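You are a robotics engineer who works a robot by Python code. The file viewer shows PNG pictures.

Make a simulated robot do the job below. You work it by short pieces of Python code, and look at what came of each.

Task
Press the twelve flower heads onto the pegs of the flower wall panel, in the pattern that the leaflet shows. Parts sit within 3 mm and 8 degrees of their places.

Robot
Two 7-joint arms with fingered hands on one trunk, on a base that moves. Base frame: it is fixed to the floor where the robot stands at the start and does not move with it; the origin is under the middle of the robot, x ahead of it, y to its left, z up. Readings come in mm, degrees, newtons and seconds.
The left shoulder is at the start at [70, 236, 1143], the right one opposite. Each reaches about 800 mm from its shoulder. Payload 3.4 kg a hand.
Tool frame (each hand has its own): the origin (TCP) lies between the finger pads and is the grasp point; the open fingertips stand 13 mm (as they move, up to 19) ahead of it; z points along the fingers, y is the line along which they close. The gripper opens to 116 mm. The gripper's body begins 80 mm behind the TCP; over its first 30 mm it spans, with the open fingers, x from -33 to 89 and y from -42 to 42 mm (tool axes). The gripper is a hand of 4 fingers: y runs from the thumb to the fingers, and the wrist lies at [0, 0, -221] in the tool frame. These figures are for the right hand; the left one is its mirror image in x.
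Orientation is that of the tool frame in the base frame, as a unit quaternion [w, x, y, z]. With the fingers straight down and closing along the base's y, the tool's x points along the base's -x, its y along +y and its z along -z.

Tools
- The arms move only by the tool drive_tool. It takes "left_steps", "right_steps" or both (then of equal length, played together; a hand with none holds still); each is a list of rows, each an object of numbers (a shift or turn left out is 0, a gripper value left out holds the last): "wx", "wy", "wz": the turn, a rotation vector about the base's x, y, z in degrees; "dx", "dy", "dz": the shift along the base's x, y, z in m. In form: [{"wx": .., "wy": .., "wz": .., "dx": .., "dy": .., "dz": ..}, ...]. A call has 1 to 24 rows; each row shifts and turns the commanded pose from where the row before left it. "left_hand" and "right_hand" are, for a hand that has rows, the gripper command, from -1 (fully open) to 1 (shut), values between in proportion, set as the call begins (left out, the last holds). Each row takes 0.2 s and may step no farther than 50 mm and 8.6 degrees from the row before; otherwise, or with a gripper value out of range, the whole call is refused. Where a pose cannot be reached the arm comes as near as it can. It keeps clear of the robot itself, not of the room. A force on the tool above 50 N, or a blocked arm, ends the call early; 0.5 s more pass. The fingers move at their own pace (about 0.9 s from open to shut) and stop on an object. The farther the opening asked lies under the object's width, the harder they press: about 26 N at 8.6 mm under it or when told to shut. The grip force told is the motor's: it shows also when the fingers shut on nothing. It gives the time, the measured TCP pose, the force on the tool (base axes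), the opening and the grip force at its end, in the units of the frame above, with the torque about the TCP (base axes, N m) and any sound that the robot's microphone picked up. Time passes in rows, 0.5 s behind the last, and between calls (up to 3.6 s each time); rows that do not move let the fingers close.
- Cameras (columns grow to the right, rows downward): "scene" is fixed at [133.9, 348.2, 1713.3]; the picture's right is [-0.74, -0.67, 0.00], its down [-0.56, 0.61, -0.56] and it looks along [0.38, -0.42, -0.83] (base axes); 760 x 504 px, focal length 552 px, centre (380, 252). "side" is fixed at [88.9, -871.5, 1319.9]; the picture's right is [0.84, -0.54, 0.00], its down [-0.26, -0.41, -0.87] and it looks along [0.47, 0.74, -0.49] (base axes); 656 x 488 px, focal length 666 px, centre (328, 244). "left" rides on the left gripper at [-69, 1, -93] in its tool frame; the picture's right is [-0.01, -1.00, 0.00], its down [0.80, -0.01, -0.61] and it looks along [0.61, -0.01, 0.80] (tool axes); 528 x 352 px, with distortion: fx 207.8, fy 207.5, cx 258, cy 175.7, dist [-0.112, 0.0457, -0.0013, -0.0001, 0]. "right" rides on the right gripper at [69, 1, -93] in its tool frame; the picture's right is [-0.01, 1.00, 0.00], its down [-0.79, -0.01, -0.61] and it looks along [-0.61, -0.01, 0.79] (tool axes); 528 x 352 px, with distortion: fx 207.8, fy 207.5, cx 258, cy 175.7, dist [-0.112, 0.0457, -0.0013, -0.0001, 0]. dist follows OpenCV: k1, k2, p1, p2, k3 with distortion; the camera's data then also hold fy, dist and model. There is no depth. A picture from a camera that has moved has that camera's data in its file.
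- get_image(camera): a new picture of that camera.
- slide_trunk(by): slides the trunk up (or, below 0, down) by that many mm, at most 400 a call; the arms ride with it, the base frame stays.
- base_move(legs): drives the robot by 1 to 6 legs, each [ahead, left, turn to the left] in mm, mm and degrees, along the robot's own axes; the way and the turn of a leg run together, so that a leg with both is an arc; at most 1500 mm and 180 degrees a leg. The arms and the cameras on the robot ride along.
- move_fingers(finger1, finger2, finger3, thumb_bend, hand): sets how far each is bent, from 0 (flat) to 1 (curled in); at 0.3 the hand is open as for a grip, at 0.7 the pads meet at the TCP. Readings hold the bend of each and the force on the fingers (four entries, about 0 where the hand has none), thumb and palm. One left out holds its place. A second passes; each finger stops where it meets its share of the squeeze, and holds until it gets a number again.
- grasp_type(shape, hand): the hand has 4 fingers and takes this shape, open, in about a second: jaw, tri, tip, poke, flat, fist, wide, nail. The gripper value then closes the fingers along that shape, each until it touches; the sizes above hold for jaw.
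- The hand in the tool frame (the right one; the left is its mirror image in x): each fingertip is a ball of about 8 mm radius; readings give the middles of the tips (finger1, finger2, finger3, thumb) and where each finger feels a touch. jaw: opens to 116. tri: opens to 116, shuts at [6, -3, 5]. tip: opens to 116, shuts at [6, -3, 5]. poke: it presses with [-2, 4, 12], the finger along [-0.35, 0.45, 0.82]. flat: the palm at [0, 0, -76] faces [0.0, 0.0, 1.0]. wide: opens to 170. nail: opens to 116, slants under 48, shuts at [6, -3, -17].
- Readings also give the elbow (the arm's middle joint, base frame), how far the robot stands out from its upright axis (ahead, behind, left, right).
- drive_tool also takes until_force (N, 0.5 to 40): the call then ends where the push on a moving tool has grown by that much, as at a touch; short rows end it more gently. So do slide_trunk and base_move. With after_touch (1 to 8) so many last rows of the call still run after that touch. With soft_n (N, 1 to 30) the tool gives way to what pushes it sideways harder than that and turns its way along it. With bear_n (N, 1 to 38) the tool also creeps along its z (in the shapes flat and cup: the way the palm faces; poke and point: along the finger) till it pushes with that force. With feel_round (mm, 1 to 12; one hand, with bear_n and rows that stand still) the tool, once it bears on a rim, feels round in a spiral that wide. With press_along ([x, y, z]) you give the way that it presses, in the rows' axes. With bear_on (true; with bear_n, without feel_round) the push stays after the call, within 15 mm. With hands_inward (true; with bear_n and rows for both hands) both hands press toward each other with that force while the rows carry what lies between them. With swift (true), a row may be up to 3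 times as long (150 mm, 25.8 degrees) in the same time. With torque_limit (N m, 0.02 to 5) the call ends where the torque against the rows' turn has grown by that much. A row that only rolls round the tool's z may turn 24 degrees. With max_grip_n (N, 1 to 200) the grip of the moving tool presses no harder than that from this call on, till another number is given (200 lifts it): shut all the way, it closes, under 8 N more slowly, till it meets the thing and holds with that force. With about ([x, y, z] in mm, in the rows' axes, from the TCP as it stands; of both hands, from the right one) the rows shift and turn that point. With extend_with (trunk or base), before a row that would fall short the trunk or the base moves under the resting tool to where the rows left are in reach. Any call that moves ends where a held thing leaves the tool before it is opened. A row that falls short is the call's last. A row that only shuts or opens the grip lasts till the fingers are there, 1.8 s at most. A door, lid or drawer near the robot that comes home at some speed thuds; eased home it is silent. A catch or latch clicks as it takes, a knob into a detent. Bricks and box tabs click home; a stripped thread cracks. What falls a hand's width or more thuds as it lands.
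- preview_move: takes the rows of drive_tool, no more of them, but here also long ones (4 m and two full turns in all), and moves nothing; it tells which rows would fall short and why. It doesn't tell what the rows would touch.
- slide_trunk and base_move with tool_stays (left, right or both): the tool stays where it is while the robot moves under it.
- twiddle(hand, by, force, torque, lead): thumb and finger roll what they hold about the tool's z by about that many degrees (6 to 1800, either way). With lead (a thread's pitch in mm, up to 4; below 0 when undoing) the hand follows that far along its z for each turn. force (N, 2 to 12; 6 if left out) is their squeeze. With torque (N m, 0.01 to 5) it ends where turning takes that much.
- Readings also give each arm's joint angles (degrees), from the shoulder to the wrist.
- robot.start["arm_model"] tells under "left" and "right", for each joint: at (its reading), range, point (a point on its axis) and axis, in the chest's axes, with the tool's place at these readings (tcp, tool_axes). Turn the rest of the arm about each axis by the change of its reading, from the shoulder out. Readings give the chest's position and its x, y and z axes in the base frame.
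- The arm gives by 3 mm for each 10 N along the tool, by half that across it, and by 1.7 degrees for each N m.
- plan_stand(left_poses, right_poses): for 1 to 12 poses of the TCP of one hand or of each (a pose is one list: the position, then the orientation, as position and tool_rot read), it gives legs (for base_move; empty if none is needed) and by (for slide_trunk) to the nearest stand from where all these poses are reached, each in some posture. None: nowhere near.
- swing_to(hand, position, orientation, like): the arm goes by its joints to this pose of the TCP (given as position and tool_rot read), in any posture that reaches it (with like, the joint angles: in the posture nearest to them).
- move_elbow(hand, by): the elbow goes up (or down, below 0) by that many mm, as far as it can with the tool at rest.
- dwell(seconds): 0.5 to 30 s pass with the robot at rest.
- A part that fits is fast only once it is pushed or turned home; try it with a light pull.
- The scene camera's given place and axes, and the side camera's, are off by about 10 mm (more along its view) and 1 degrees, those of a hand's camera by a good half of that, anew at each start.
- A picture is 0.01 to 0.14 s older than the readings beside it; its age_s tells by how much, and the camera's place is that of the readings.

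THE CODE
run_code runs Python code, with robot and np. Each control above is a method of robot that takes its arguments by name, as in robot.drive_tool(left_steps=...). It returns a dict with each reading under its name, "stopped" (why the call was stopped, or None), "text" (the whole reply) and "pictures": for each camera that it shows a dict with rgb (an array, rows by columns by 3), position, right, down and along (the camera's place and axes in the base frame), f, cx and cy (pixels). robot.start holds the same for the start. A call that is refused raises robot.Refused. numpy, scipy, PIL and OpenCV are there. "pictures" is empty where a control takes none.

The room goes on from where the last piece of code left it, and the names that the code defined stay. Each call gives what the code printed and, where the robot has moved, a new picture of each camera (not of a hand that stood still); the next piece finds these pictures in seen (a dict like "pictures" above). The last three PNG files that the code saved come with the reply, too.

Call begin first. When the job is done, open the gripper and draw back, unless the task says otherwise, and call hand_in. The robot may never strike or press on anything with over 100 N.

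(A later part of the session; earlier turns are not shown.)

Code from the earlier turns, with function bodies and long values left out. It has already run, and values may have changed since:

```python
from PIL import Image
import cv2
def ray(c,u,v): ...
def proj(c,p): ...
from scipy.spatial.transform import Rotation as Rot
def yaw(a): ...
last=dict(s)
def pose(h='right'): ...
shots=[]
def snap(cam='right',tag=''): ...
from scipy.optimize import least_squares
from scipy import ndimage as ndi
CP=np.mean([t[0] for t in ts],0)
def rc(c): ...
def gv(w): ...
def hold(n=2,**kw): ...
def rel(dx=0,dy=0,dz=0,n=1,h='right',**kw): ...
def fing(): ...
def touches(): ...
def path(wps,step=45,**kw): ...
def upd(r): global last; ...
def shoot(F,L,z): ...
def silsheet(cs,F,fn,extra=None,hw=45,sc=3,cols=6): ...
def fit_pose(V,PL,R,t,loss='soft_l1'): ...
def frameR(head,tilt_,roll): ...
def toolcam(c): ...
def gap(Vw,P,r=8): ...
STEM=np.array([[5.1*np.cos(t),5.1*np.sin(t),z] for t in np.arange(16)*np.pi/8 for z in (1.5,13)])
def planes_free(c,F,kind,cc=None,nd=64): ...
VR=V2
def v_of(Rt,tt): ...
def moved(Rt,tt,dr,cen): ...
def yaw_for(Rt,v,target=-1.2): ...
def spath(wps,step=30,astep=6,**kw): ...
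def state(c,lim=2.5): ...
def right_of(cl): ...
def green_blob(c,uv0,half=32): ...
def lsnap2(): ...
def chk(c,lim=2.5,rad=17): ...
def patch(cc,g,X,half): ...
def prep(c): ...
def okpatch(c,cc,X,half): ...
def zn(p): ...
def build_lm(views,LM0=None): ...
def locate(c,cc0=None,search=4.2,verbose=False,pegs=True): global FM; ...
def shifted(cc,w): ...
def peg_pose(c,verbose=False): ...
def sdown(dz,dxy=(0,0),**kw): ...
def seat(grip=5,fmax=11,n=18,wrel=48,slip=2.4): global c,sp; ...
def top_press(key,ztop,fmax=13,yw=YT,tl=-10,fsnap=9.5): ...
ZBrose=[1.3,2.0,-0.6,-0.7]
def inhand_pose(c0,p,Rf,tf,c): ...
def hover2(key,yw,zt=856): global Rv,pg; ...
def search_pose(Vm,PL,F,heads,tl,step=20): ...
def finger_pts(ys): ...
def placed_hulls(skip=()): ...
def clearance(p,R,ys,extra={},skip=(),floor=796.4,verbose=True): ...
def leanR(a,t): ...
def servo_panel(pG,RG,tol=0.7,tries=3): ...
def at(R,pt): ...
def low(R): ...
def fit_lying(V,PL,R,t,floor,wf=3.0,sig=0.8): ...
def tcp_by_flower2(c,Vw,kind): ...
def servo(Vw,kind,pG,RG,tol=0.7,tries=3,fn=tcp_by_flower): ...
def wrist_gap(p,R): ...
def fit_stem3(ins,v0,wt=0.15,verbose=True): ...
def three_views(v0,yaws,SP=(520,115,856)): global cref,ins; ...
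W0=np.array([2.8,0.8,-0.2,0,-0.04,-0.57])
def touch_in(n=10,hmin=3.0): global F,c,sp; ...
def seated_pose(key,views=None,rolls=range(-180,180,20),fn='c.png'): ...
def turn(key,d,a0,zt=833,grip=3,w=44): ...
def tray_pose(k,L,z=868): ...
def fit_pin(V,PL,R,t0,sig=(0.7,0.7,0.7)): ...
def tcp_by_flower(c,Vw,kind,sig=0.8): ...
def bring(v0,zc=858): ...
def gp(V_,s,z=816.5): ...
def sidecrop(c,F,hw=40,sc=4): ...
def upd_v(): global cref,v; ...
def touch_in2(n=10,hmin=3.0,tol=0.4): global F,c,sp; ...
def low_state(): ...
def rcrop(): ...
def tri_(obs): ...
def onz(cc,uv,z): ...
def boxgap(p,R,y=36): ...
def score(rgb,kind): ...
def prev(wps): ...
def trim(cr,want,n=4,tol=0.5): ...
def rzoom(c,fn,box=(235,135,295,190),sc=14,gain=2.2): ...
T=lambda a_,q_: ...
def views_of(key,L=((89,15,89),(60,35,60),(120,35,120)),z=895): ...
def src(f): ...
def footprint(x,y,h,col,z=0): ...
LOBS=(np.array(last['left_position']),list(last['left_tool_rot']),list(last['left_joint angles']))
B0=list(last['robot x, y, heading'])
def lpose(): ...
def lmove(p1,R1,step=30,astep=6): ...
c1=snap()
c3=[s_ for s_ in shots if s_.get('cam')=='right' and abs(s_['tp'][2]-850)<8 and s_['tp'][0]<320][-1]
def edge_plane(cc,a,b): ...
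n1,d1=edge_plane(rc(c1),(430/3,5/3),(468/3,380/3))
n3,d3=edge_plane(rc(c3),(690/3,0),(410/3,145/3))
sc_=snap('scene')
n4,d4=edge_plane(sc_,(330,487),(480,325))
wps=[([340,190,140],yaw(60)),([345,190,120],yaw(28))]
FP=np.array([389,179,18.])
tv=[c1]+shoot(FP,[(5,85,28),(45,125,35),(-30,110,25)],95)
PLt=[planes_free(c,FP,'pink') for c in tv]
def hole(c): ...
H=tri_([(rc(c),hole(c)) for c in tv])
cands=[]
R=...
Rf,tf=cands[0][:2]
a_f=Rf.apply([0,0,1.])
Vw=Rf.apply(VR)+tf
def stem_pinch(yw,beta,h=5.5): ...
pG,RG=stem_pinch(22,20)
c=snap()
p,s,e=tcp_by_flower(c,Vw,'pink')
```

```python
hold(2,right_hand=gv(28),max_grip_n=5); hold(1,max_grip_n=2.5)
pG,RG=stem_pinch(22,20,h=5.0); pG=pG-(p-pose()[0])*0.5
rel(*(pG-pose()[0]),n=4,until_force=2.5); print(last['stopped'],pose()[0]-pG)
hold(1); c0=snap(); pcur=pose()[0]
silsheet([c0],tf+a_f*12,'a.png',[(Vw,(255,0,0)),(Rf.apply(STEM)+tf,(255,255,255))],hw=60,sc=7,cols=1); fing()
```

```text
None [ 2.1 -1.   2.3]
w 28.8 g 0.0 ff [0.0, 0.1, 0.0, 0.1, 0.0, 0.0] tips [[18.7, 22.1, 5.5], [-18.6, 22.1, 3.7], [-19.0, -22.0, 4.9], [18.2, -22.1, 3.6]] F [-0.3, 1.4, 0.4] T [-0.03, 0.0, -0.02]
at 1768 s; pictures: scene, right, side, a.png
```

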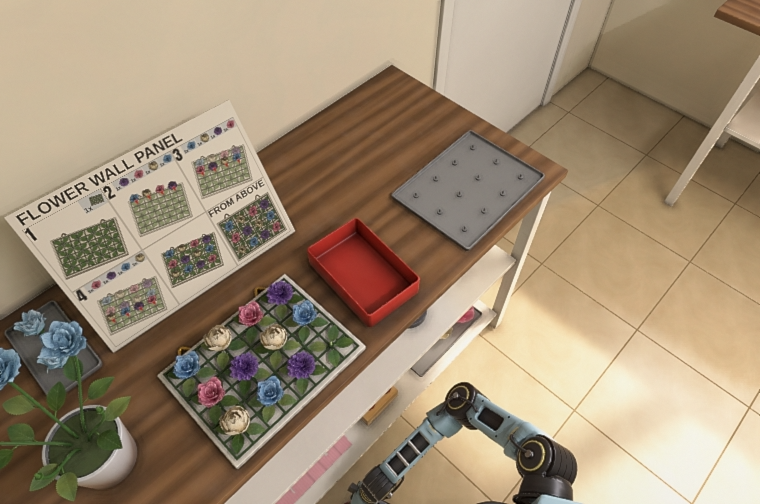

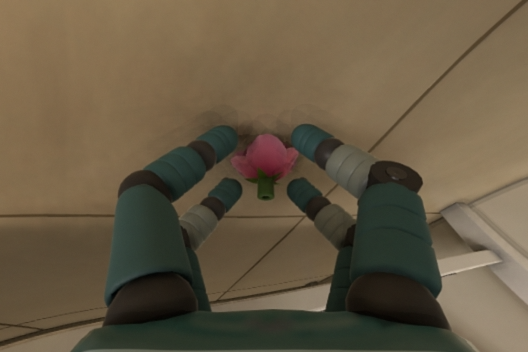

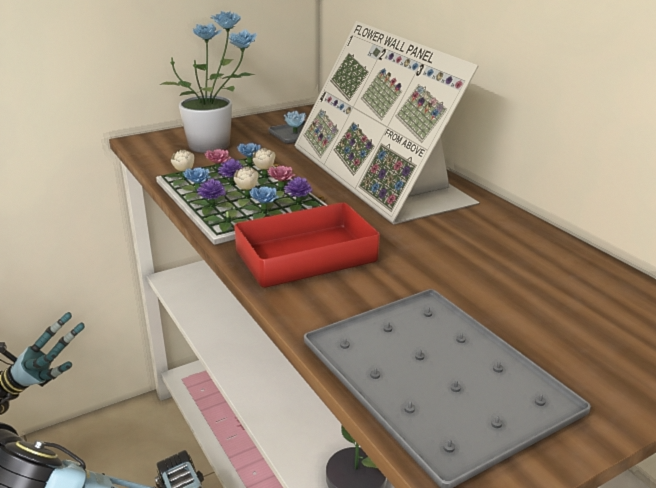

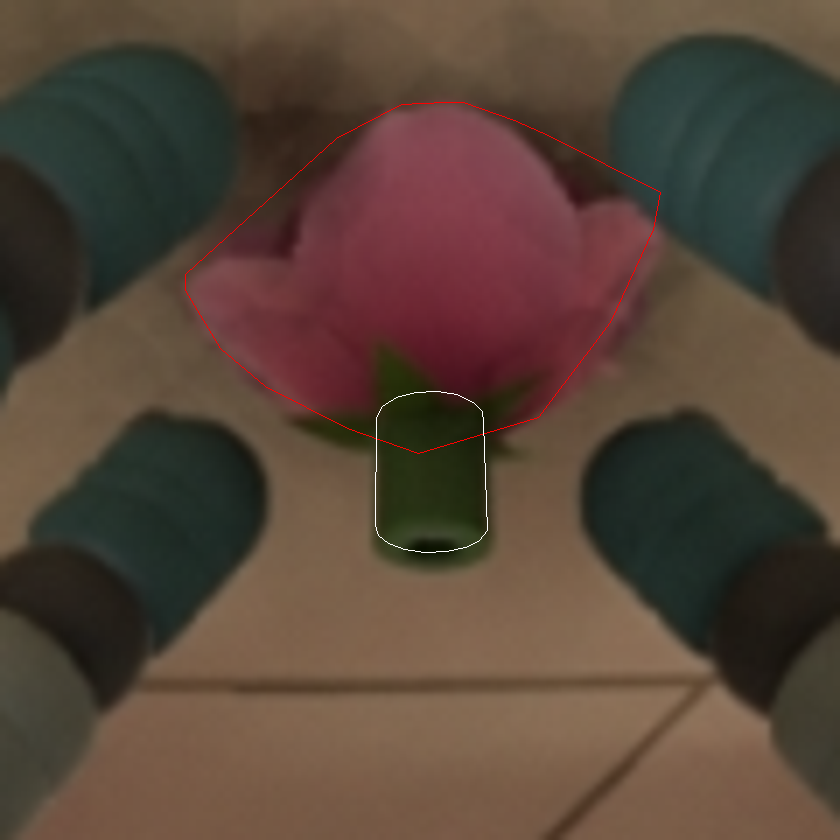

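```python
for it in range(3):
    c=snap(); p=(c['tp']+c['position']-c['tR'].apply(CP))/2; e=pG-a_f*0.5-p; print(e.round(1))
    if np.linalg.norm(e)<0.8: break
    rel(*(e*0.8)); hold(1)
c0=snap(); pcur=p.copy()
hold(1,right_hand=1,max_grip_n=2.5); hold(2); hold(1); fing(); touches(); hold(1); touches()
cg=snap(); CEN=np.array([-13,0,22.])
ims=[rcrop()]
rel(-2,0,12,n=3); hold(1); fing(); touches(); ims.append(rcrop())
W=Image.new('RGB',(1200,520)); W.paste(ims[0],(0,0)); W.paste(ims[1],(600,0)); W.save('b.png')
```

```text
[-0.4  1.1 -0.8]
[-0.5 -0.1 -0.2]
w 0.1 g 2.6 ff [0.1, 3.7, 3.5, 0.0, 0.1, 0.1] tips [[18.7, 8.5, 3.7], [-18.8, 13.5, 4.8], [-18.4, -10.3, 5.0], [17.8, -4.9, 4.0]] F [0.1, -0.4, 0.8] T [0.01, 0.0, -0.01]
     touch-tip [None, [0.0, -7.2, 0.2], [0.5, 6.2, -0.4], None]
     touch-tip [None, [0.0, -6.2, 0.4], [0.5, 6.1, -0.1], None]
w 0.1 g 2.3 ff [0.0, 3.6, 3.6, 0.0, 0.0, 0.1] tips [[18.7, 8.5, 3.7], [-18.8, 13.5, 4.8], [-18.4, -10.3, 5.0], [17.8, -4.9, 4.0]] F [0.1, 0.7, 0.7] T [0.03, -0.02, 0.03]
     touch-tip [None, [0.6, -5.9, -0.1], [1.0, 6.4, -0.5], None]
at 1773 s; pictures: scene, right, side, b.png
```

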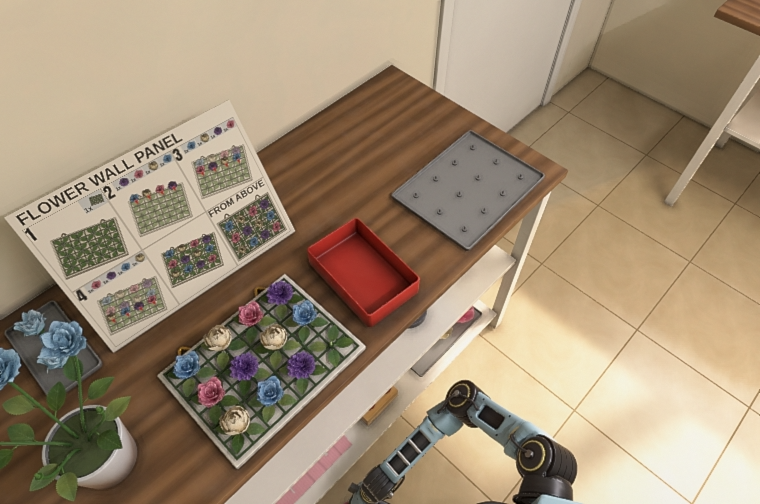

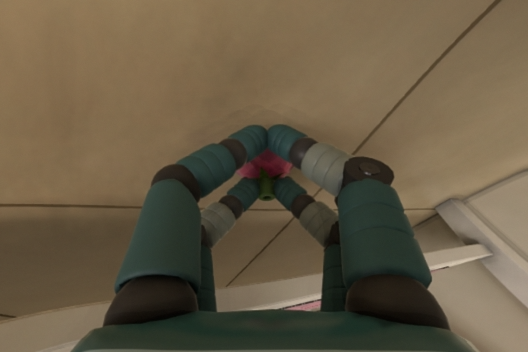

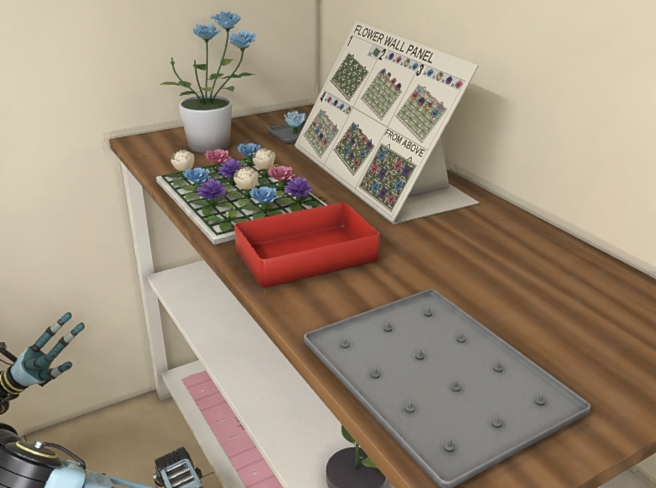

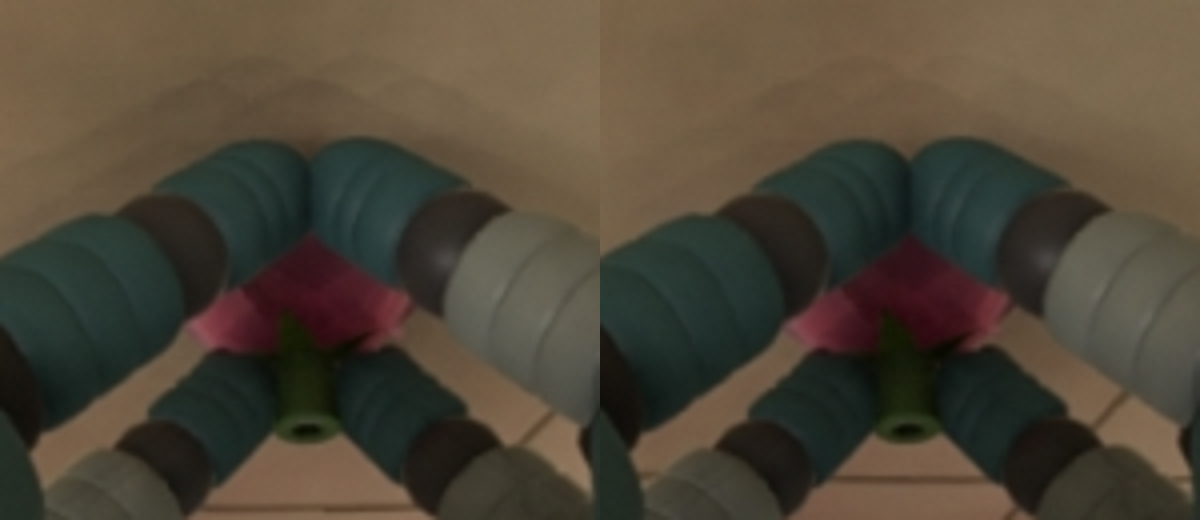

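```python
def holepx():
    c=snap(); g=cv2.GaussianBlur(c['rgb'][188:210,256:278].astype('f').sum(2),(0,0),0.9); j,i=np.unravel_index(g.argmin(),g.shape); w=np.clip(g.min()+15-g,0,None); yy,xx=np.mgrid[:22,:22]; w*=((yy-j)**2+(xx-i)**2<12)
    print('hole',np.round([256+(w*xx).sum()/w.sum(),188+(w*yy).sum()/w.sum()],1),np.array(last['right_finger forces'])[[1,2]],end=''); touches()
holepx(); hold(1,max_grip_n=1.6); holepx()
Rt_s=pose()[1].inv()*Rf; tt_s=RG.inv().apply(tf-pcur); print(Rt_s.apply([0,0,1]),tt_s)
p,R=pose(); spath([(p+[-40,-10,40],R),([305,120,190],yaw(70))],step=30); holepx(); print(last['right_joint angles'],last['right_elbow'])
assert last['right_elbow'][0]<350
upd(robot.slide_trunk(by=330)); print(last['stopped'],pose()[0],last['right_elbow']); holepx()
upd(robot.slide_trunk(by=1207-last['chest position'][2])); print(last['stopped'],pose()[0],last['right_elbow']); holepx()
rel(0,0,915-pose()[0][2],n=3); holepx(); rcrop().save('b.png')
```

```text
hole [272.6 190.2] [3.6 3.6]     touch-tip [None, [0.6, -5.9, -0.1], [1.0, 6.4, -0.5], None]
hole [272.6 190. ] [3.2 3.2]     touch-tip [None, [-0.3, -6.2, 0.3], [0.7, 6.6, -0.8], None]
[0.3 0.  0.9] [-19.8  -0.2   0.5]
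hole [266.8 197.1] [2.9 2.9]     touch-tip [None, [0.4, -6.7, 1.1], [0.3, 6.1, -0.2], None]
[60.6, 52.0, -86.9, 117.0, -115.3, 80.1, 117.2] [311.9, -180.8, 474.2]
None [305.7 119.9 519.5] [317.2, -178.8, 803.3]
hole [266.8 197.1] [2.9 3. ]     touch-tip [None, [0.0, -6.5, 0.8], [0.9, 6.2, -0.6], None]
None [305.4 119.5 830.5] [316.2, -179.8, 1113.7]
hole [267.1 197.1] [3.  2.9]     touch-tip [None, [-0.3, -6.3, 0.8], [0.5, 5.9, -0.4], None]
hole [266.8 197.1] [2.9 2.8]     touch-tip [None, [-0.2, -7.0, 0.2], [0.4, 6.0, 0.6], None]
at 1787 s; pictures: scene, right, left, side, b.png
```

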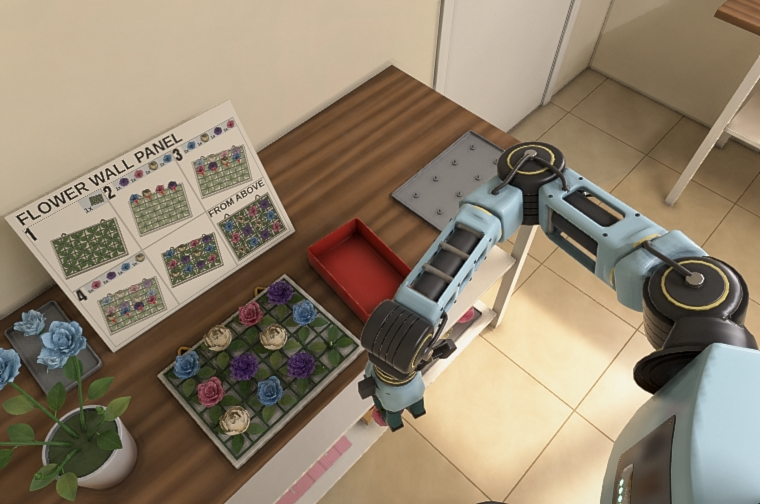

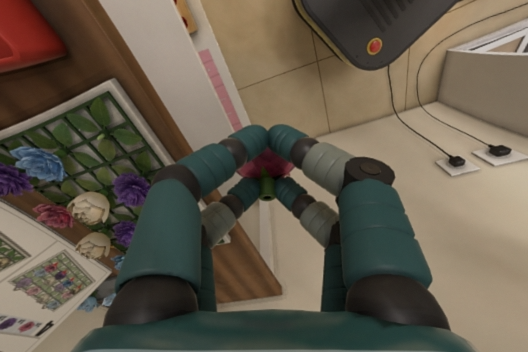

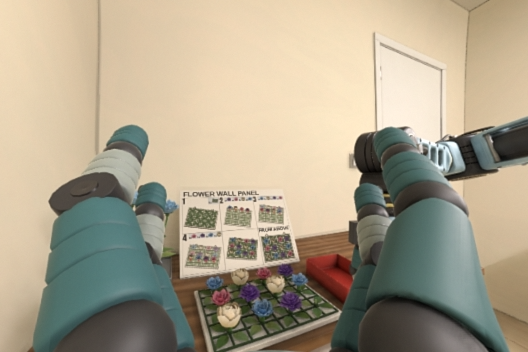

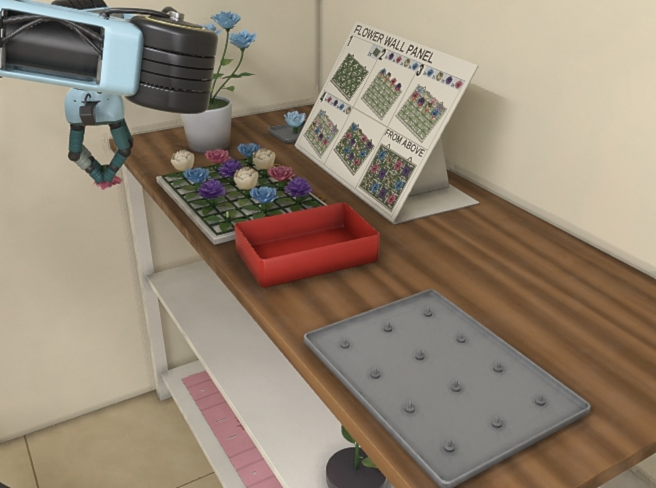

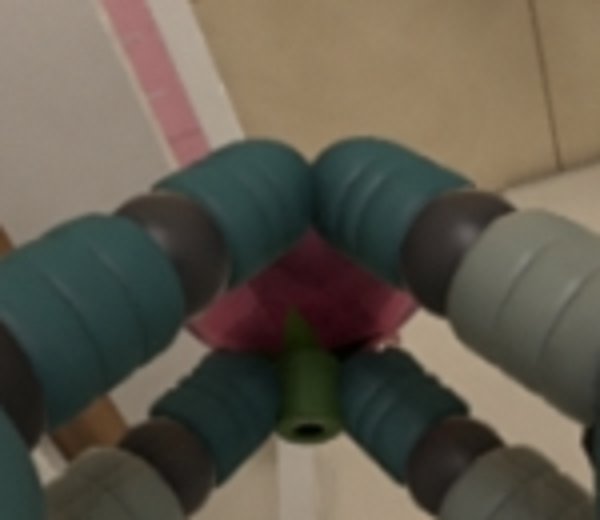

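```python
q=LOBS[1]; RL=Rot.from_quat([q[1],q[2],q[3],q[0]])
lmove([200,370,1000],RL); lmove([117,293,799.5],RL)
upd(robot.base_move(legs=[[0,-120,0],[200,0,0]])); print(last['stopped'],last['robot x, y, heading'],B0,pose()[0],last['left_position']); holepx()
```

```text
left [199.0, 369.3, 1001.4] [-269.0, 535.2, 1077.5] [0.4, 65.9, -45.1, 121.1, -145.8, -32.5, -81.0]
left [117.1, 291.5, 800.0] [-232.8, 477.8, 998.4] [4.7, 45.8, -77.4, 84.0, -148.4, -61.3, -97.5]
None [135.4, 72.7, 30.3] [125.7, 73.4, 30.2] [545.3 119.5 916.2] [356.1, 291.9, 799.3]
hole [266.8 197.1] [2.9 2.9]     touch-tip [None, [-0.2, -7.2, 0.6], [0.4, 6.4, 0.3], None]
at 1794 s; pictures: scene, right, left, side
```

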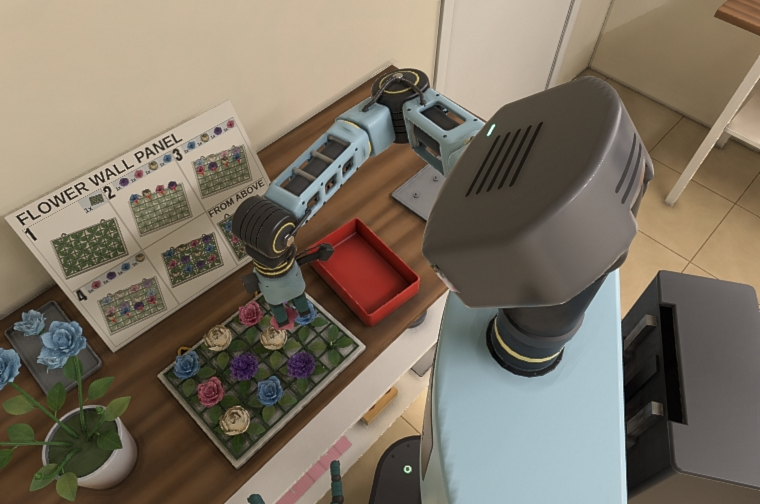

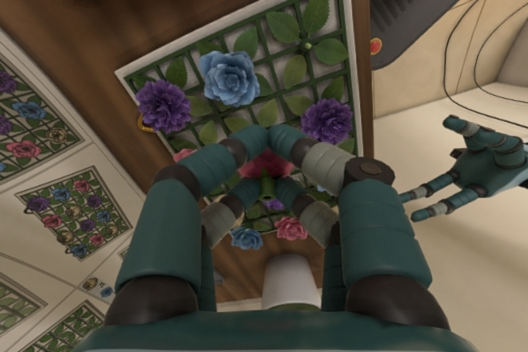

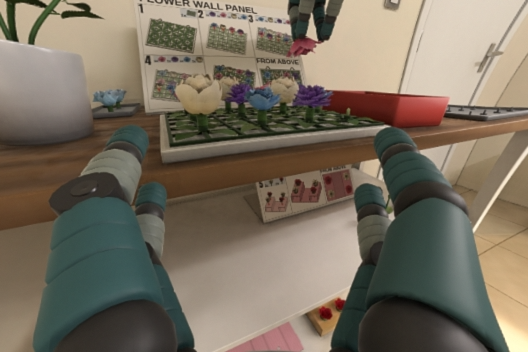

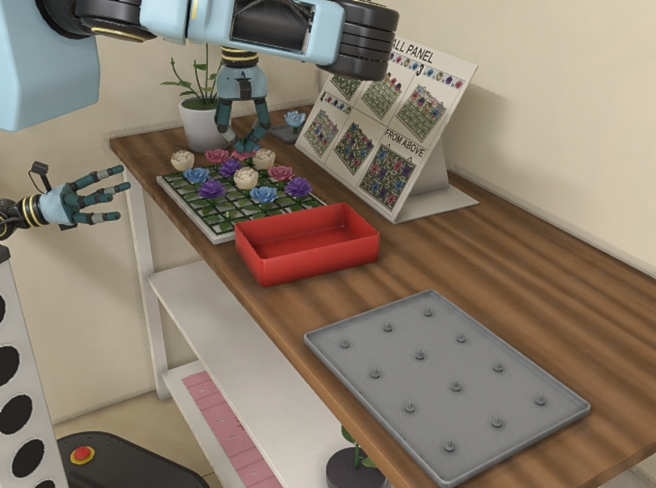

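```python
c=snap(); locate(c,search=8,verbose=True)
Rt_s=RG.inv()*Rf; tt_s=RG.inv().apply(tf-pcur)+[0,1.5,0]
from scipy.spatial import ConvexHull
Hh=ConvexHull(np.r_[VR,STEM]); com=np.array([0.5,-1,23.])
fac=[]
for eq,sx in zip(Hh.equations,Hh.simplices):
    n=eq[:3]; tilt_=np.degrees(np.arccos(-n[2]))
    if 45<tilt_<75:
        T3=Hh.points[sx]; area=np.linalg.norm(np.cross(T3[1]-T3[0],T3[2]-T3[0]))/2
        if area>60: fac.append((round(-np.degrees(np.arctan2(n[1],n[0]))),round(tilt_),round(area)))
print('facets (roll,tilt,area)',sorted(fac))
for rz in (-25,0,25):
    RR=leanR(188,80); a_=RR.apply(Rt_s.apply([0,0,1.])); RR=Rot.from_rotvec(a_*np.radians(rz))*RR
    Fw=RR*Rt_s; Vl=RR.apply(Rt_s.apply(VR)+tt_s); P_,r_=finger_pts([8,12,12,8]); body=RR.apply([[x,y,z] for x in (-33,33) for y in (-42,42) for z in (-80,-120)])
    print(rz,Fw.as_euler('ZYZ',degrees=True).round(0),'flower low',Vl[:,2].min().round(1),'stem low',RR.apply(Rt_s.apply(STEM)+tt_s)[:,2].min().round(1),'fingers low',(RR.apply(P_)[:,2]-r_).min().round(1),'body',body[:,2].min().round(1))
```

```text
lm 7 pegs 1 w [5.96, -1.37, 0.14, 0.09, -0.15, -0.35] med 0.11
facets (roll,tilt,area) [(-165, 57, 178), (-148, 56, 135), (-117, 56, 239), (-59, 61, 199), (-47, 62, 227), (-36, 60, 93), (-16, 57, 112), (-2, 56, 233), (34, 48, 93), (60, 49, 91), (61, 49, 112), (111, 55, 102), (114, 56, 229), (150, 54, 105), (178, 57, 149)]
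-25 [   8.   80. -154.] flower low -36.7 stem low -22.1 fingers low -41.7 body -35.8
0 [   8.   80. -129.] flower low -39.4 stem low -24.4 fingers low -27.8 body -18.6
25 [   8.   80. -104.] flower low -35.8 stem low -23.1 fingers low -41.7 body -35.8
at 1794 s; pictures: none, as the robot has not moved
```

```python
W0[:]=[5.7,-1.4,0.0,0,-0.05,-0.4]
RR=leanR(188,80)
wps=[([600,0,905],yaw(115)),([620,-120,900],yaw(160)),([615,-212,890],leanR(188,15)),([612,-212,870],leanR(188,50)),([612,-212,855],RR),([612,-212,826],RR)]
t_=prev(wps); print(t_)
if 'every row' in t_:
    for w_ in wps:
        spath([w_],step=30,astep=6); print(last['right_joint angles'],last['right_elbow'],end=' '); holepx()
    sidecrop(snap('side'),np.array([620,-212,805.]),hw=50,sc=7).save('a.png')
```

```text
right hand would fall short: row 8, 9, 10, 11 (row 8: joint 2, 5 at its end (1 is at the shoulder); short by 3.0 mm and 3.0 degrees; another posture of the arm reaches the last pose; with extend_with the robot looks for a place from which the rows are in reach)
at 1794 s; pictures: scene, side
```

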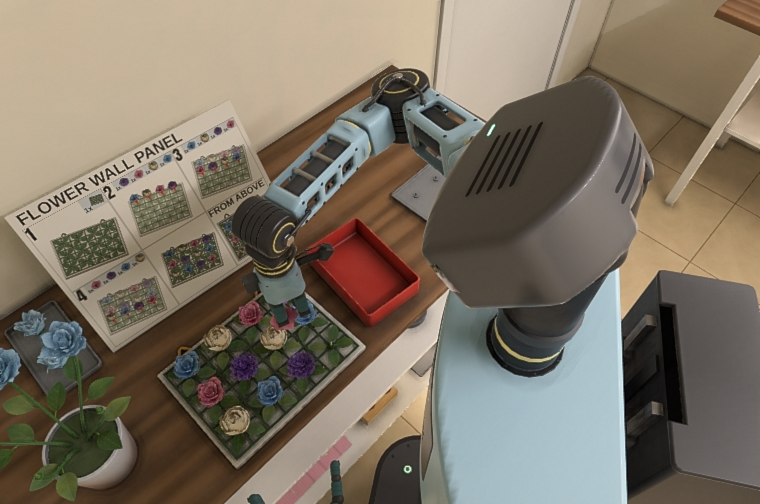

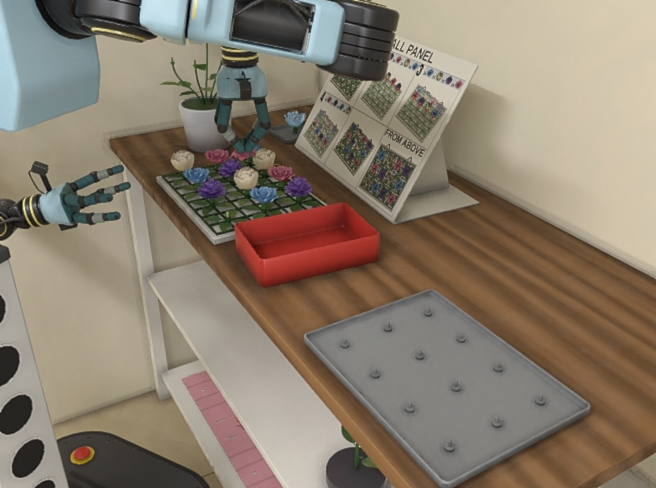

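```python
upd(robot.move_elbow(hand='right',by=-90)); print(last['right_joint angles'],last['right_elbow'])
spath([([610,0,905],yaw(115)),([640,-120,900],yaw(160))],step=30,astep=6); print(last['right_joint angles'],last['right_elbow']); holepx()
for hd in (180,190,205):
    for X in (612,660):
        RR=leanR(hd,80)
        wps=[([X,-212,890],leanR(hd,15)),([X,-212,870],leanR(hd,50)),([X,-212,855],RR),([X,-212,818],RR),([X-50,-220,830],RR)]
        print(hd,X,prev(wps)[:230])
```

```text
[38.5, 45.0, -47.9, 123.9, -118.3, 108.0, 111.6] [530.3, -175.5, 1057.1]
[27.8, 100.7, -49.4, 119.8, -92.0, 66.8, -16.5] [451.6, -326.7, 1241.6]
hole [266.9 197. ] [2.8 2.8]     touch-tip [None, [-0.7, -7.2, 0.0], [-0.2, 5.7, 0.1], None]
180 612 right hand would fall short: row 4, 5, 6, 7, 8 (row 4: joint 2, 5 at its end (1 is at the shoulder); short by 5.0 mm and 7.0 degrees; another posture of the arm reaches the last pose; with extend_with the robot looks for a place f
180 660 every row is in reach
190 612 every row is in reach
190 660 every row is in reach
205 612 every row is in reach
205 660 every row is in reach
at 1799 s; pictures: scene, right, side
```

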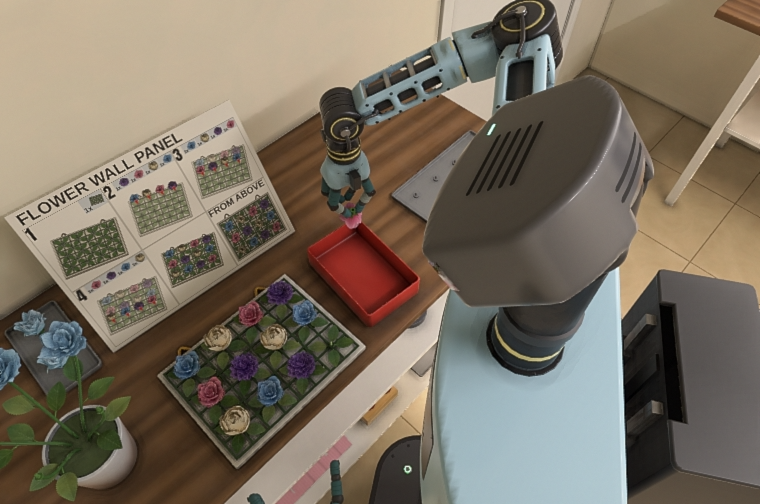

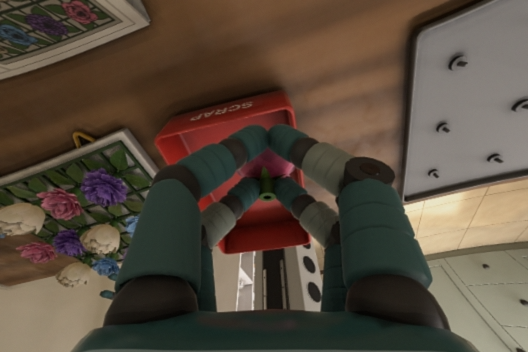

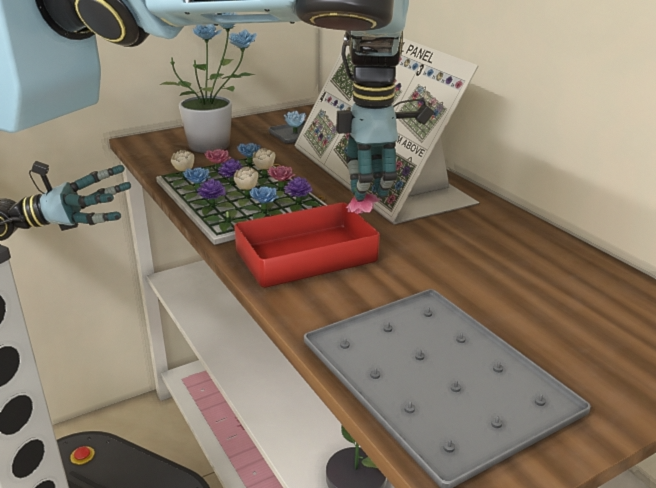

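```python
hd=195; X=630; RR=leanR(hd,80)
for w_ in [([X,-214,890],leanR(hd,15)),([X,-214,878],leanR(hd,40)),([X,-214,868],leanR(hd,62)),([X,-214,858],RR),([X,-214,828],RR)]:
    spath([w_],step=25,astep=6); print(last['right_joint angles'],last['right_elbow'],end=' '); holepx()
sidecrop(snap('side'),np.array([640,-212,805.]),hw=50,sc=7).save('a.png')
```

```text
[27.6, 123.6, -71.7, 126.7, -96.6, 29.0, -58.6] [390.5, -329.5, 1327.0] hole [261.  189.4] [2.8 2.8]     touch-tip [None, [0.3, -6.8, 0.4], [-0.2, 6.4, -0.6], None]
[70.8, 131.0, -117.4, 133.0, -158.9, 19.4, -27.4] [292.0, -366.4, 1250.0] hole [267.1 196.5] [2.7 2.7]     touch-tip [None, [-0.6, -6.8, -0.1], [0.4, 6.9, -0.2], None]
[96.0, 146.3, -136.8, 129.3, -165.0, 11.1, -44.5] [213.0, -344.8, 1164.1] hole [267.3 196.7] [2.6 2.6]     touch-tip [None, [-0.5, -6.1, 0.0], [0.6, 7.1, 0.5], None]
 [-18.8, 13.5, 4.8], [-18.4, -10.3, 5.0], [18.1, -5.1, 3.5]]
right_touch: [-, [-19.0, 7.5, 5.3], [-18.7, -2.7, 4.9], -]
right_joint angles: [96.6, 146.4, -137.1, 128.6, -165.0, 10.2, -45.3]
right_elbow: [214.9, -345.3, 1160.2]
right hand out of reach, approached as far as the arm can: row 1 (row 1: joint 2, 5 at its end (1 is at the shoulder); short by 3.0 mm and 5.0 degrees)
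right joints allow a turn about the tool's z of: [220.0, -120.0]
trunk travel left (down, up): [-714.0, 226.0]
robot x, y, heading: [135.5, 72.8, 30.3]
stands out: [374.0, 263.0, 483.0, 547.0]
chest position: [134.5, 74.6, 1207.4]
chest axes: [[0.8642, 0.5031, -0.0002], [-0.5031, 0.8642, 0.0005], [0.0004, -0.0004, 1.0]]
Traceback (most recent call last):
  File "code277", line 3, in <module>
    spath([w_],step=25,astep=6); print(last['right_joint angles'],last['right_elbow'],end=' '); holepx()
    ~~~~~^^^^^^^^^^^^^^^^^^^^^^
  File "code121", line 42, in spath
    if np.linalg.norm(pose()[0]-p)>8: print(last['text'][-700:]); raise RuntimeError('short')
                                                                  ^^^^^^^^^^^^^^^^^^^^^^^^^^^
RuntimeError: short
at 1805 s; pictures: scene, right, side
```

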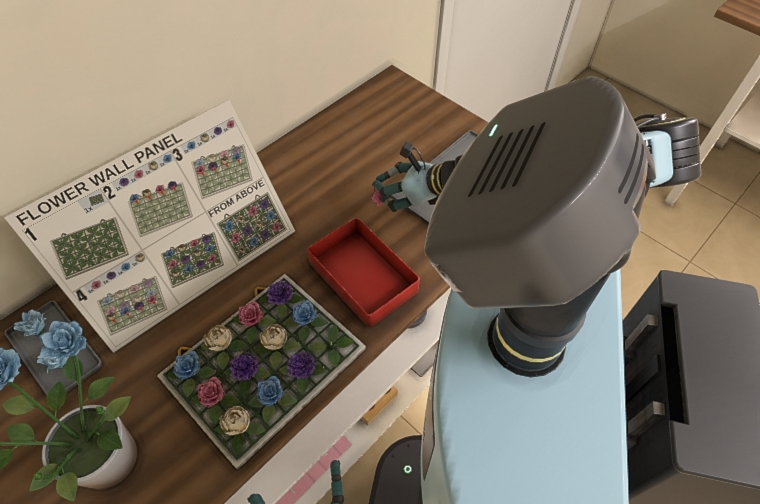

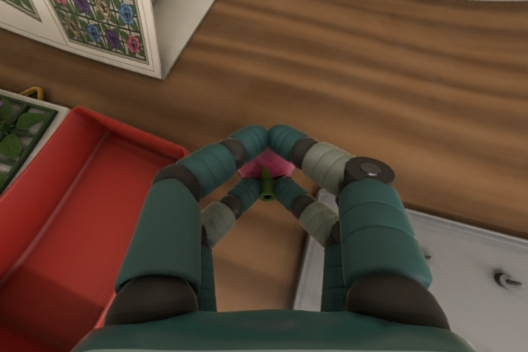

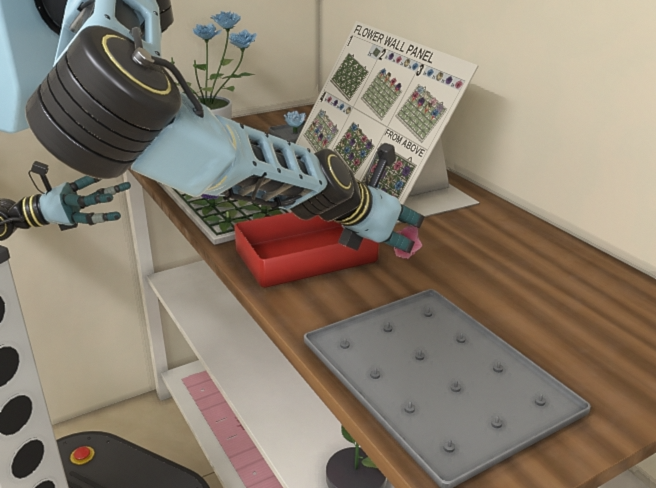

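```python
AM=robot.start['arm_model']['right']; JR=np.array(AM['range'])
def fk(q,chest=None):
    ch=np.array(chest if chest is not None else last['chest position']); C=np.array(last['chest axes']).T
    pts=np.array(AM['point'],float); axs=np.array(AM['axis'],float); tcp=np.array(AM['tcp'],float); Ta=np.array(AM['tool_axes'],float)
    for i in range(7):
        Rr=Rot.from_rotvec(axs[i]/np.linalg.norm(axs[i])*np.radians(q[i]-AM['at'][i])); o=pts[i].copy()
        pts[i+1:]=Rr.apply(pts[i+1:]-o)+o if i<6 else pts[i+1:]; axs[i+1:]=Rr.apply(axs[i+1:]) if i<6 else axs[i+1:]; tcp=Rr.apply(tcp-o)+o; Ta=Rr.apply(Ta)
    return C@tcp+ch,Rot.from_matrix(C@Ta.T),pts@C.T+ch
p_,R_,pts=fk(last['right_joint angles']); print(p_-pose()[0],(R_*pose()[1].inv()).magnitude(),pts[3],last['right_elbow'])
def ik(p,R,q0,chest=None,wm=0.3):
    def f(q):
        a,b,_=fk(q,chest); m=np.minimum(q-JR[:,0],JR[:,1]-q)
        return np.r_[a-p,(b*R.inv()).as_rotvec(degrees=True)*3,wm*np.maximum(30-m,0)*0.1,(q-q0)*0.002]
    r=least_squares(f,np.clip(q0,JR[:,0]+1,JR[:,1]-1),bounds=(JR[:,0],JR[:,1])); return r.x,np.linalg.norm(r.fun[:6]),np.minimum(r.x-JR[:,0],JR[:,1]-r.x).min()
rng=np.random.default_rng(0); sols=[]
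for t in range(25):
    q_,e_,m_=ik(np.array([X,-214,822.]),RR,rng.uniform(JR[:,0],JR[:,1]))
    if e_<1 and m_>8: sols.append((q_.round(0).tolist(),round(m_),fk(q_)[2][3].round(0).tolist()))
for s_ in sols: print(s_)
```

```text
[-1.7 -1.1  2.7] 0.0030168158642342115 [ 210.8 -346.1 1161.8] [214.9, -345.3, 1160.2]
([27.0, 85.0, -117.0, 103.0, 109.0, 86.0, 74.0], 29, [455.0, -323.0, 1159.0])
([-49.0, 2.0, 37.0, 103.0, -31.0, 28.0, 144.0], 17, [160.0, -212.0, 1010.0])
([26.0, 85.0, -117.0, 103.0, -71.0, -86.0, -106.0], 29, [455.0, -323.0, 1159.0])
([14.0, 85.0, -104.0, 103.0, -71.0, -85.0, -107.0], 30, [451.0, -325.0, 1159.0])
([148.0, 95.0, 124.0, 103.0, 105.0, 82.0, 72.0], 22, [436.0, -334.0, 1158.0])
([148.0, 95.0, 124.0, 103.0, -74.0, -82.0, -108.0], 22, [436.0, -333.0, 1158.0])
([-36.0, 84.0, -51.0, 103.0, -75.0, -81.0, -108.0], 30, [434.0, -335.0, 1158.0])
([27.0, 85.0, -117.0, 103.0, 109.0, 86.0, 74.0], 29, [455.0, -323.0, 1159.0])
([-3.0, 86.0, -86.0, 103.0, 107.0, 84.0, 73.0], 31, [446.0, -328.0, 1159.0])
([-44.0, -3.0, 42.0, 103.0, 135.0, -31.0, -26.0], 20, [160.0, -185.0, 996.0])
([-49.0, 2.0, 37.0, 103.0, -30.0, 28.0, 144.0], 17, [160.0, -212.0, 1010.0])
at 1805 s; pictures: none, as the robot has not moved
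```

```python
wps=[([X,-214,885],leanR(hd,45)),([X+10,-220,945],leanR(hd,30))]; print(prev(wps)); spath(wps,step=25); q0=np.array(last['right_joint angles']); print(q0)
pT=np.array([X+10,-220,930.]); qT,e_,m_=ik(pT,RR,np.array([20,95,-105,118,-75,-70,-105.]),wm=0.1); print(qT.round(0),e_,m_)
for s in np.linspace(0,1,6):
    a,b,pts=fk(q0+(qT-q0)*s); print(a.round(0),pts[5].round(0),pts[3].round(0))
```

```text
every row is in reach
[  52.1  134.8  -86.5  134.5 -104.    26.8  -62.1]
[  21.  110. -105.  124.  -75.  -76. -107.] 0.00038463352139035304 20.267406903215388
[ 637. -220.  948.] [ 531. -248. 1141.] [ 301. -347. 1315.]
[ 646. -173.  932.] [ 527. -250. 1102.] [ 330. -347. 1314.]
[ 652. -149.  926.] [ 514. -253. 1064.] [ 357. -345. 1309.]
[ 657. -150.  925.] [ 493. -259. 1028.] [ 382. -343. 1298.]
[ 655. -176.  926.] [ 465. -267.  995.] [ 402. -341. 1284.]
[ 640. -220.  930.] [ 429. -276.  968.] [ 419. -340. 1266.]
at 1807 s; pictures: scene, right, side
```

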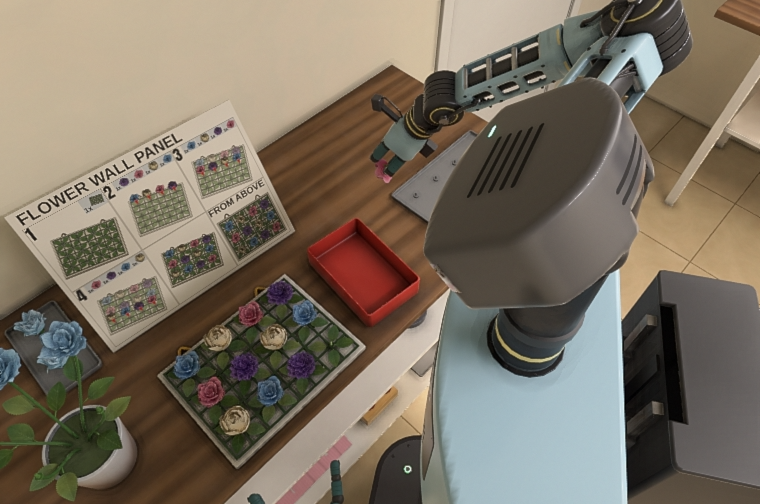

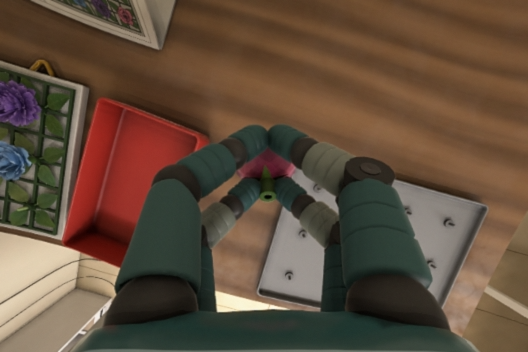

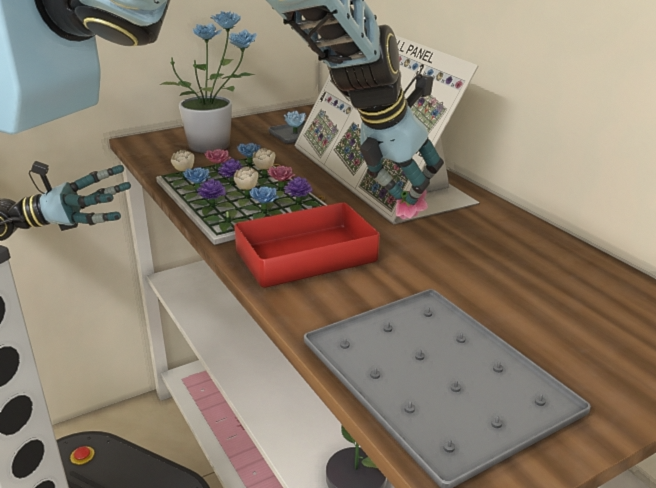

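```python
qq=RR.as_quat(); upd(robot.swing_to(hand='right',position=pT.tolist(),orientation=[qq[3],qq[0],qq[1],qq[2]],like=qT.tolist())); print(last['stopped'],pose()[0],last['right_joint angles']); holepx()
wps=[([X,-214,870],RR),([X,-214,828],RR)]; print(prev(wps+[([X,-214,818],RR),([X-45,-226,828],RR)])); spath(wps,step=20); print(last['right_joint angles']); holepx()
sidecrop(snap('side'),np.array([640,-212,805.]),hw=50,sc=7).save('a.png')
```

```text
None [ 640.5 -220.5  929.6] [19.2, 109.9, -103.7, 124.3, -75.2, -77.3, -106.8]
hole [267.3 195.3] [2.3 2.3]     touch-tip [None, [-0.1, -6.8, 0.3], [1.1, 6.2, 1.0], None]
every row is in reach
[16.9, 86.9, -106.9, 105.1, -71.7, -85.6, -107.4]
hole [268.  195.1] [2.3 2.3]     touch-tip [None, [-0.4, -6.6, -0.5], [0.9, 5.4, 0.6], None]
at 1811 s; pictures: scene, right, side, a.png
```

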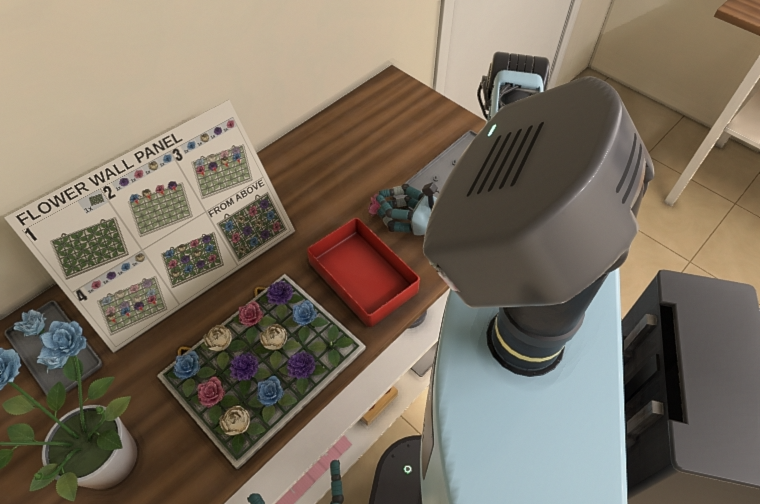

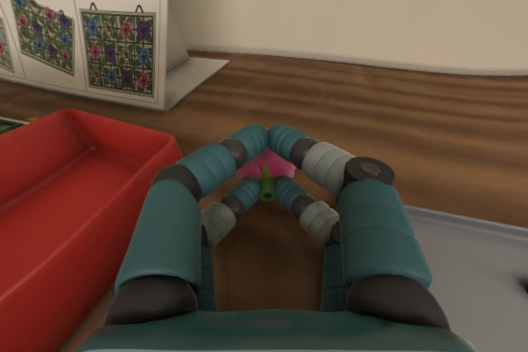

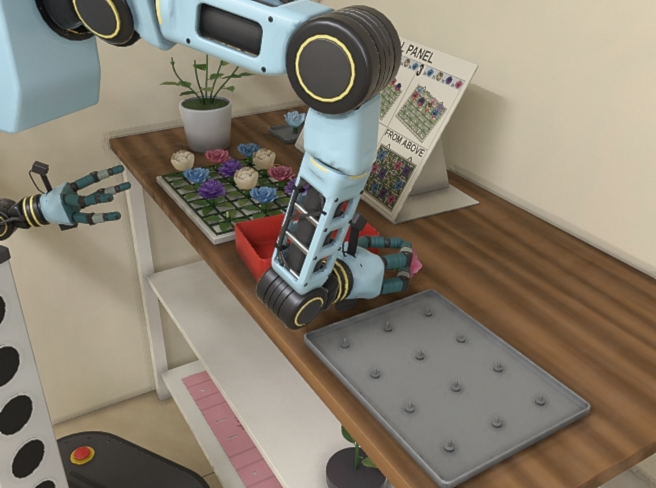

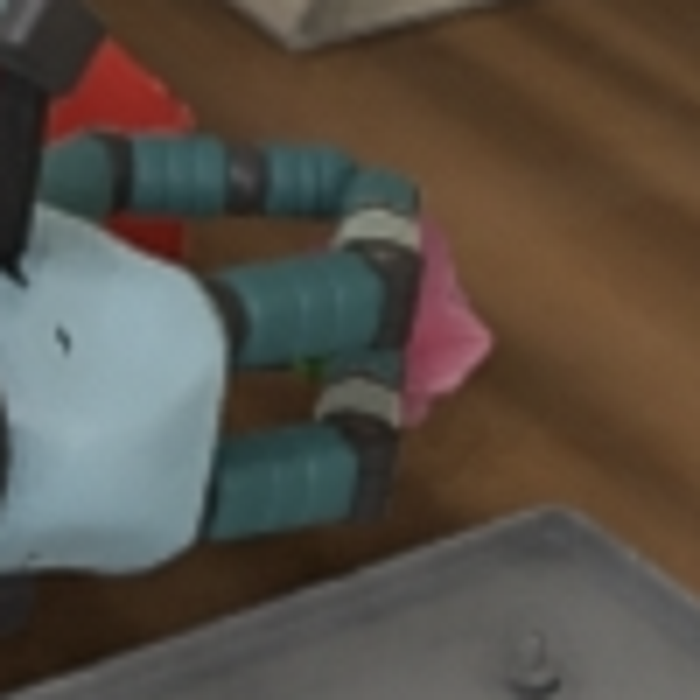

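```python
for it in range(7):
    upd(robot.drive_tool(right_steps=[dict(dz=-0.0018),{},{}])); F=np.array(last['right_mean force']); print(round(pose()[0][2],1),F,end=' '); holepx()
    if F[2]>1.2 or pose()[0][2]<816.5: break
hold(4,right_hand=gv(34),max_grip_n=5); ims=[rcrop()]
zt_=RR.apply([0,0,1.]); zt_[2]=0; zt_/=np.linalg.norm(zt_)
rel(*(-zt_*14+[0,0,2]),n=3); ims.append(rcrop()); rel(*(-zt_*22+[0,0,8]),n=3); rel(0,0,50,n=3)
W=Image.new('RGB',(1200,520)); W.paste(ims[0],(0,0)); W.paste(ims[1],(600,0)); W.save('b.png')
sidecrop(snap('side'),np.array([640,-212,805.]),hw=50,sc=7).save('a.png')
```

```text
826.6 [-0.1 -0.1 -0.6] hole [268. 195.] [2.2 2.3]     touch-tip [None, [0.2, -6.6, 0.2], [-0.1, 5.4, 0.7], None]
825.1 [ 0.4 -0.3  0. ] hole [268.  195.3] [2.3 2.3]     touch-tip [None, [-0.5, -6.8, 0.0], [0.8, 5.0, 1.2], None]
822.3 [0.4 0.1 0.4] hole [268.1 196. ] [2.5 2.4]     touch-tip [None, [-0.5, -6.3, 0.6], [1.0, 5.8, 1.0], None]
820.2 [-0.4 -0.4  0.3] hole [268.6 196.5] [2.4 2.4]     touch-tip [None, [-0.6, -6.9, 0.3], [0.3, 5.4, 1.0], None]
819.3 [-0.1  0.3 -0. ] hole [269.4 197.4] [2.4 2.3]     touch-tip [None, [-0.3, -6.9, 0.4], [0.4, 6.4, -0.2], None]
818.2 [-0.1 -0.1  0.6] hole [257.2 208. ] [2.4 2.4]     touch-tip [None, [-0.1, -6.8, 0.2], [0.0, 5.2, 1.0], None]
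816.2 [-0.  -0.3  1.5] hole [257.2 208.2] [2.6 2.3]     touch-tip [None, [1.1, -6.3, -0.3], [0.0, 5.3, 0.8], None]
at 1821 s; pictures: scene, right, side, b.png, a.png
```

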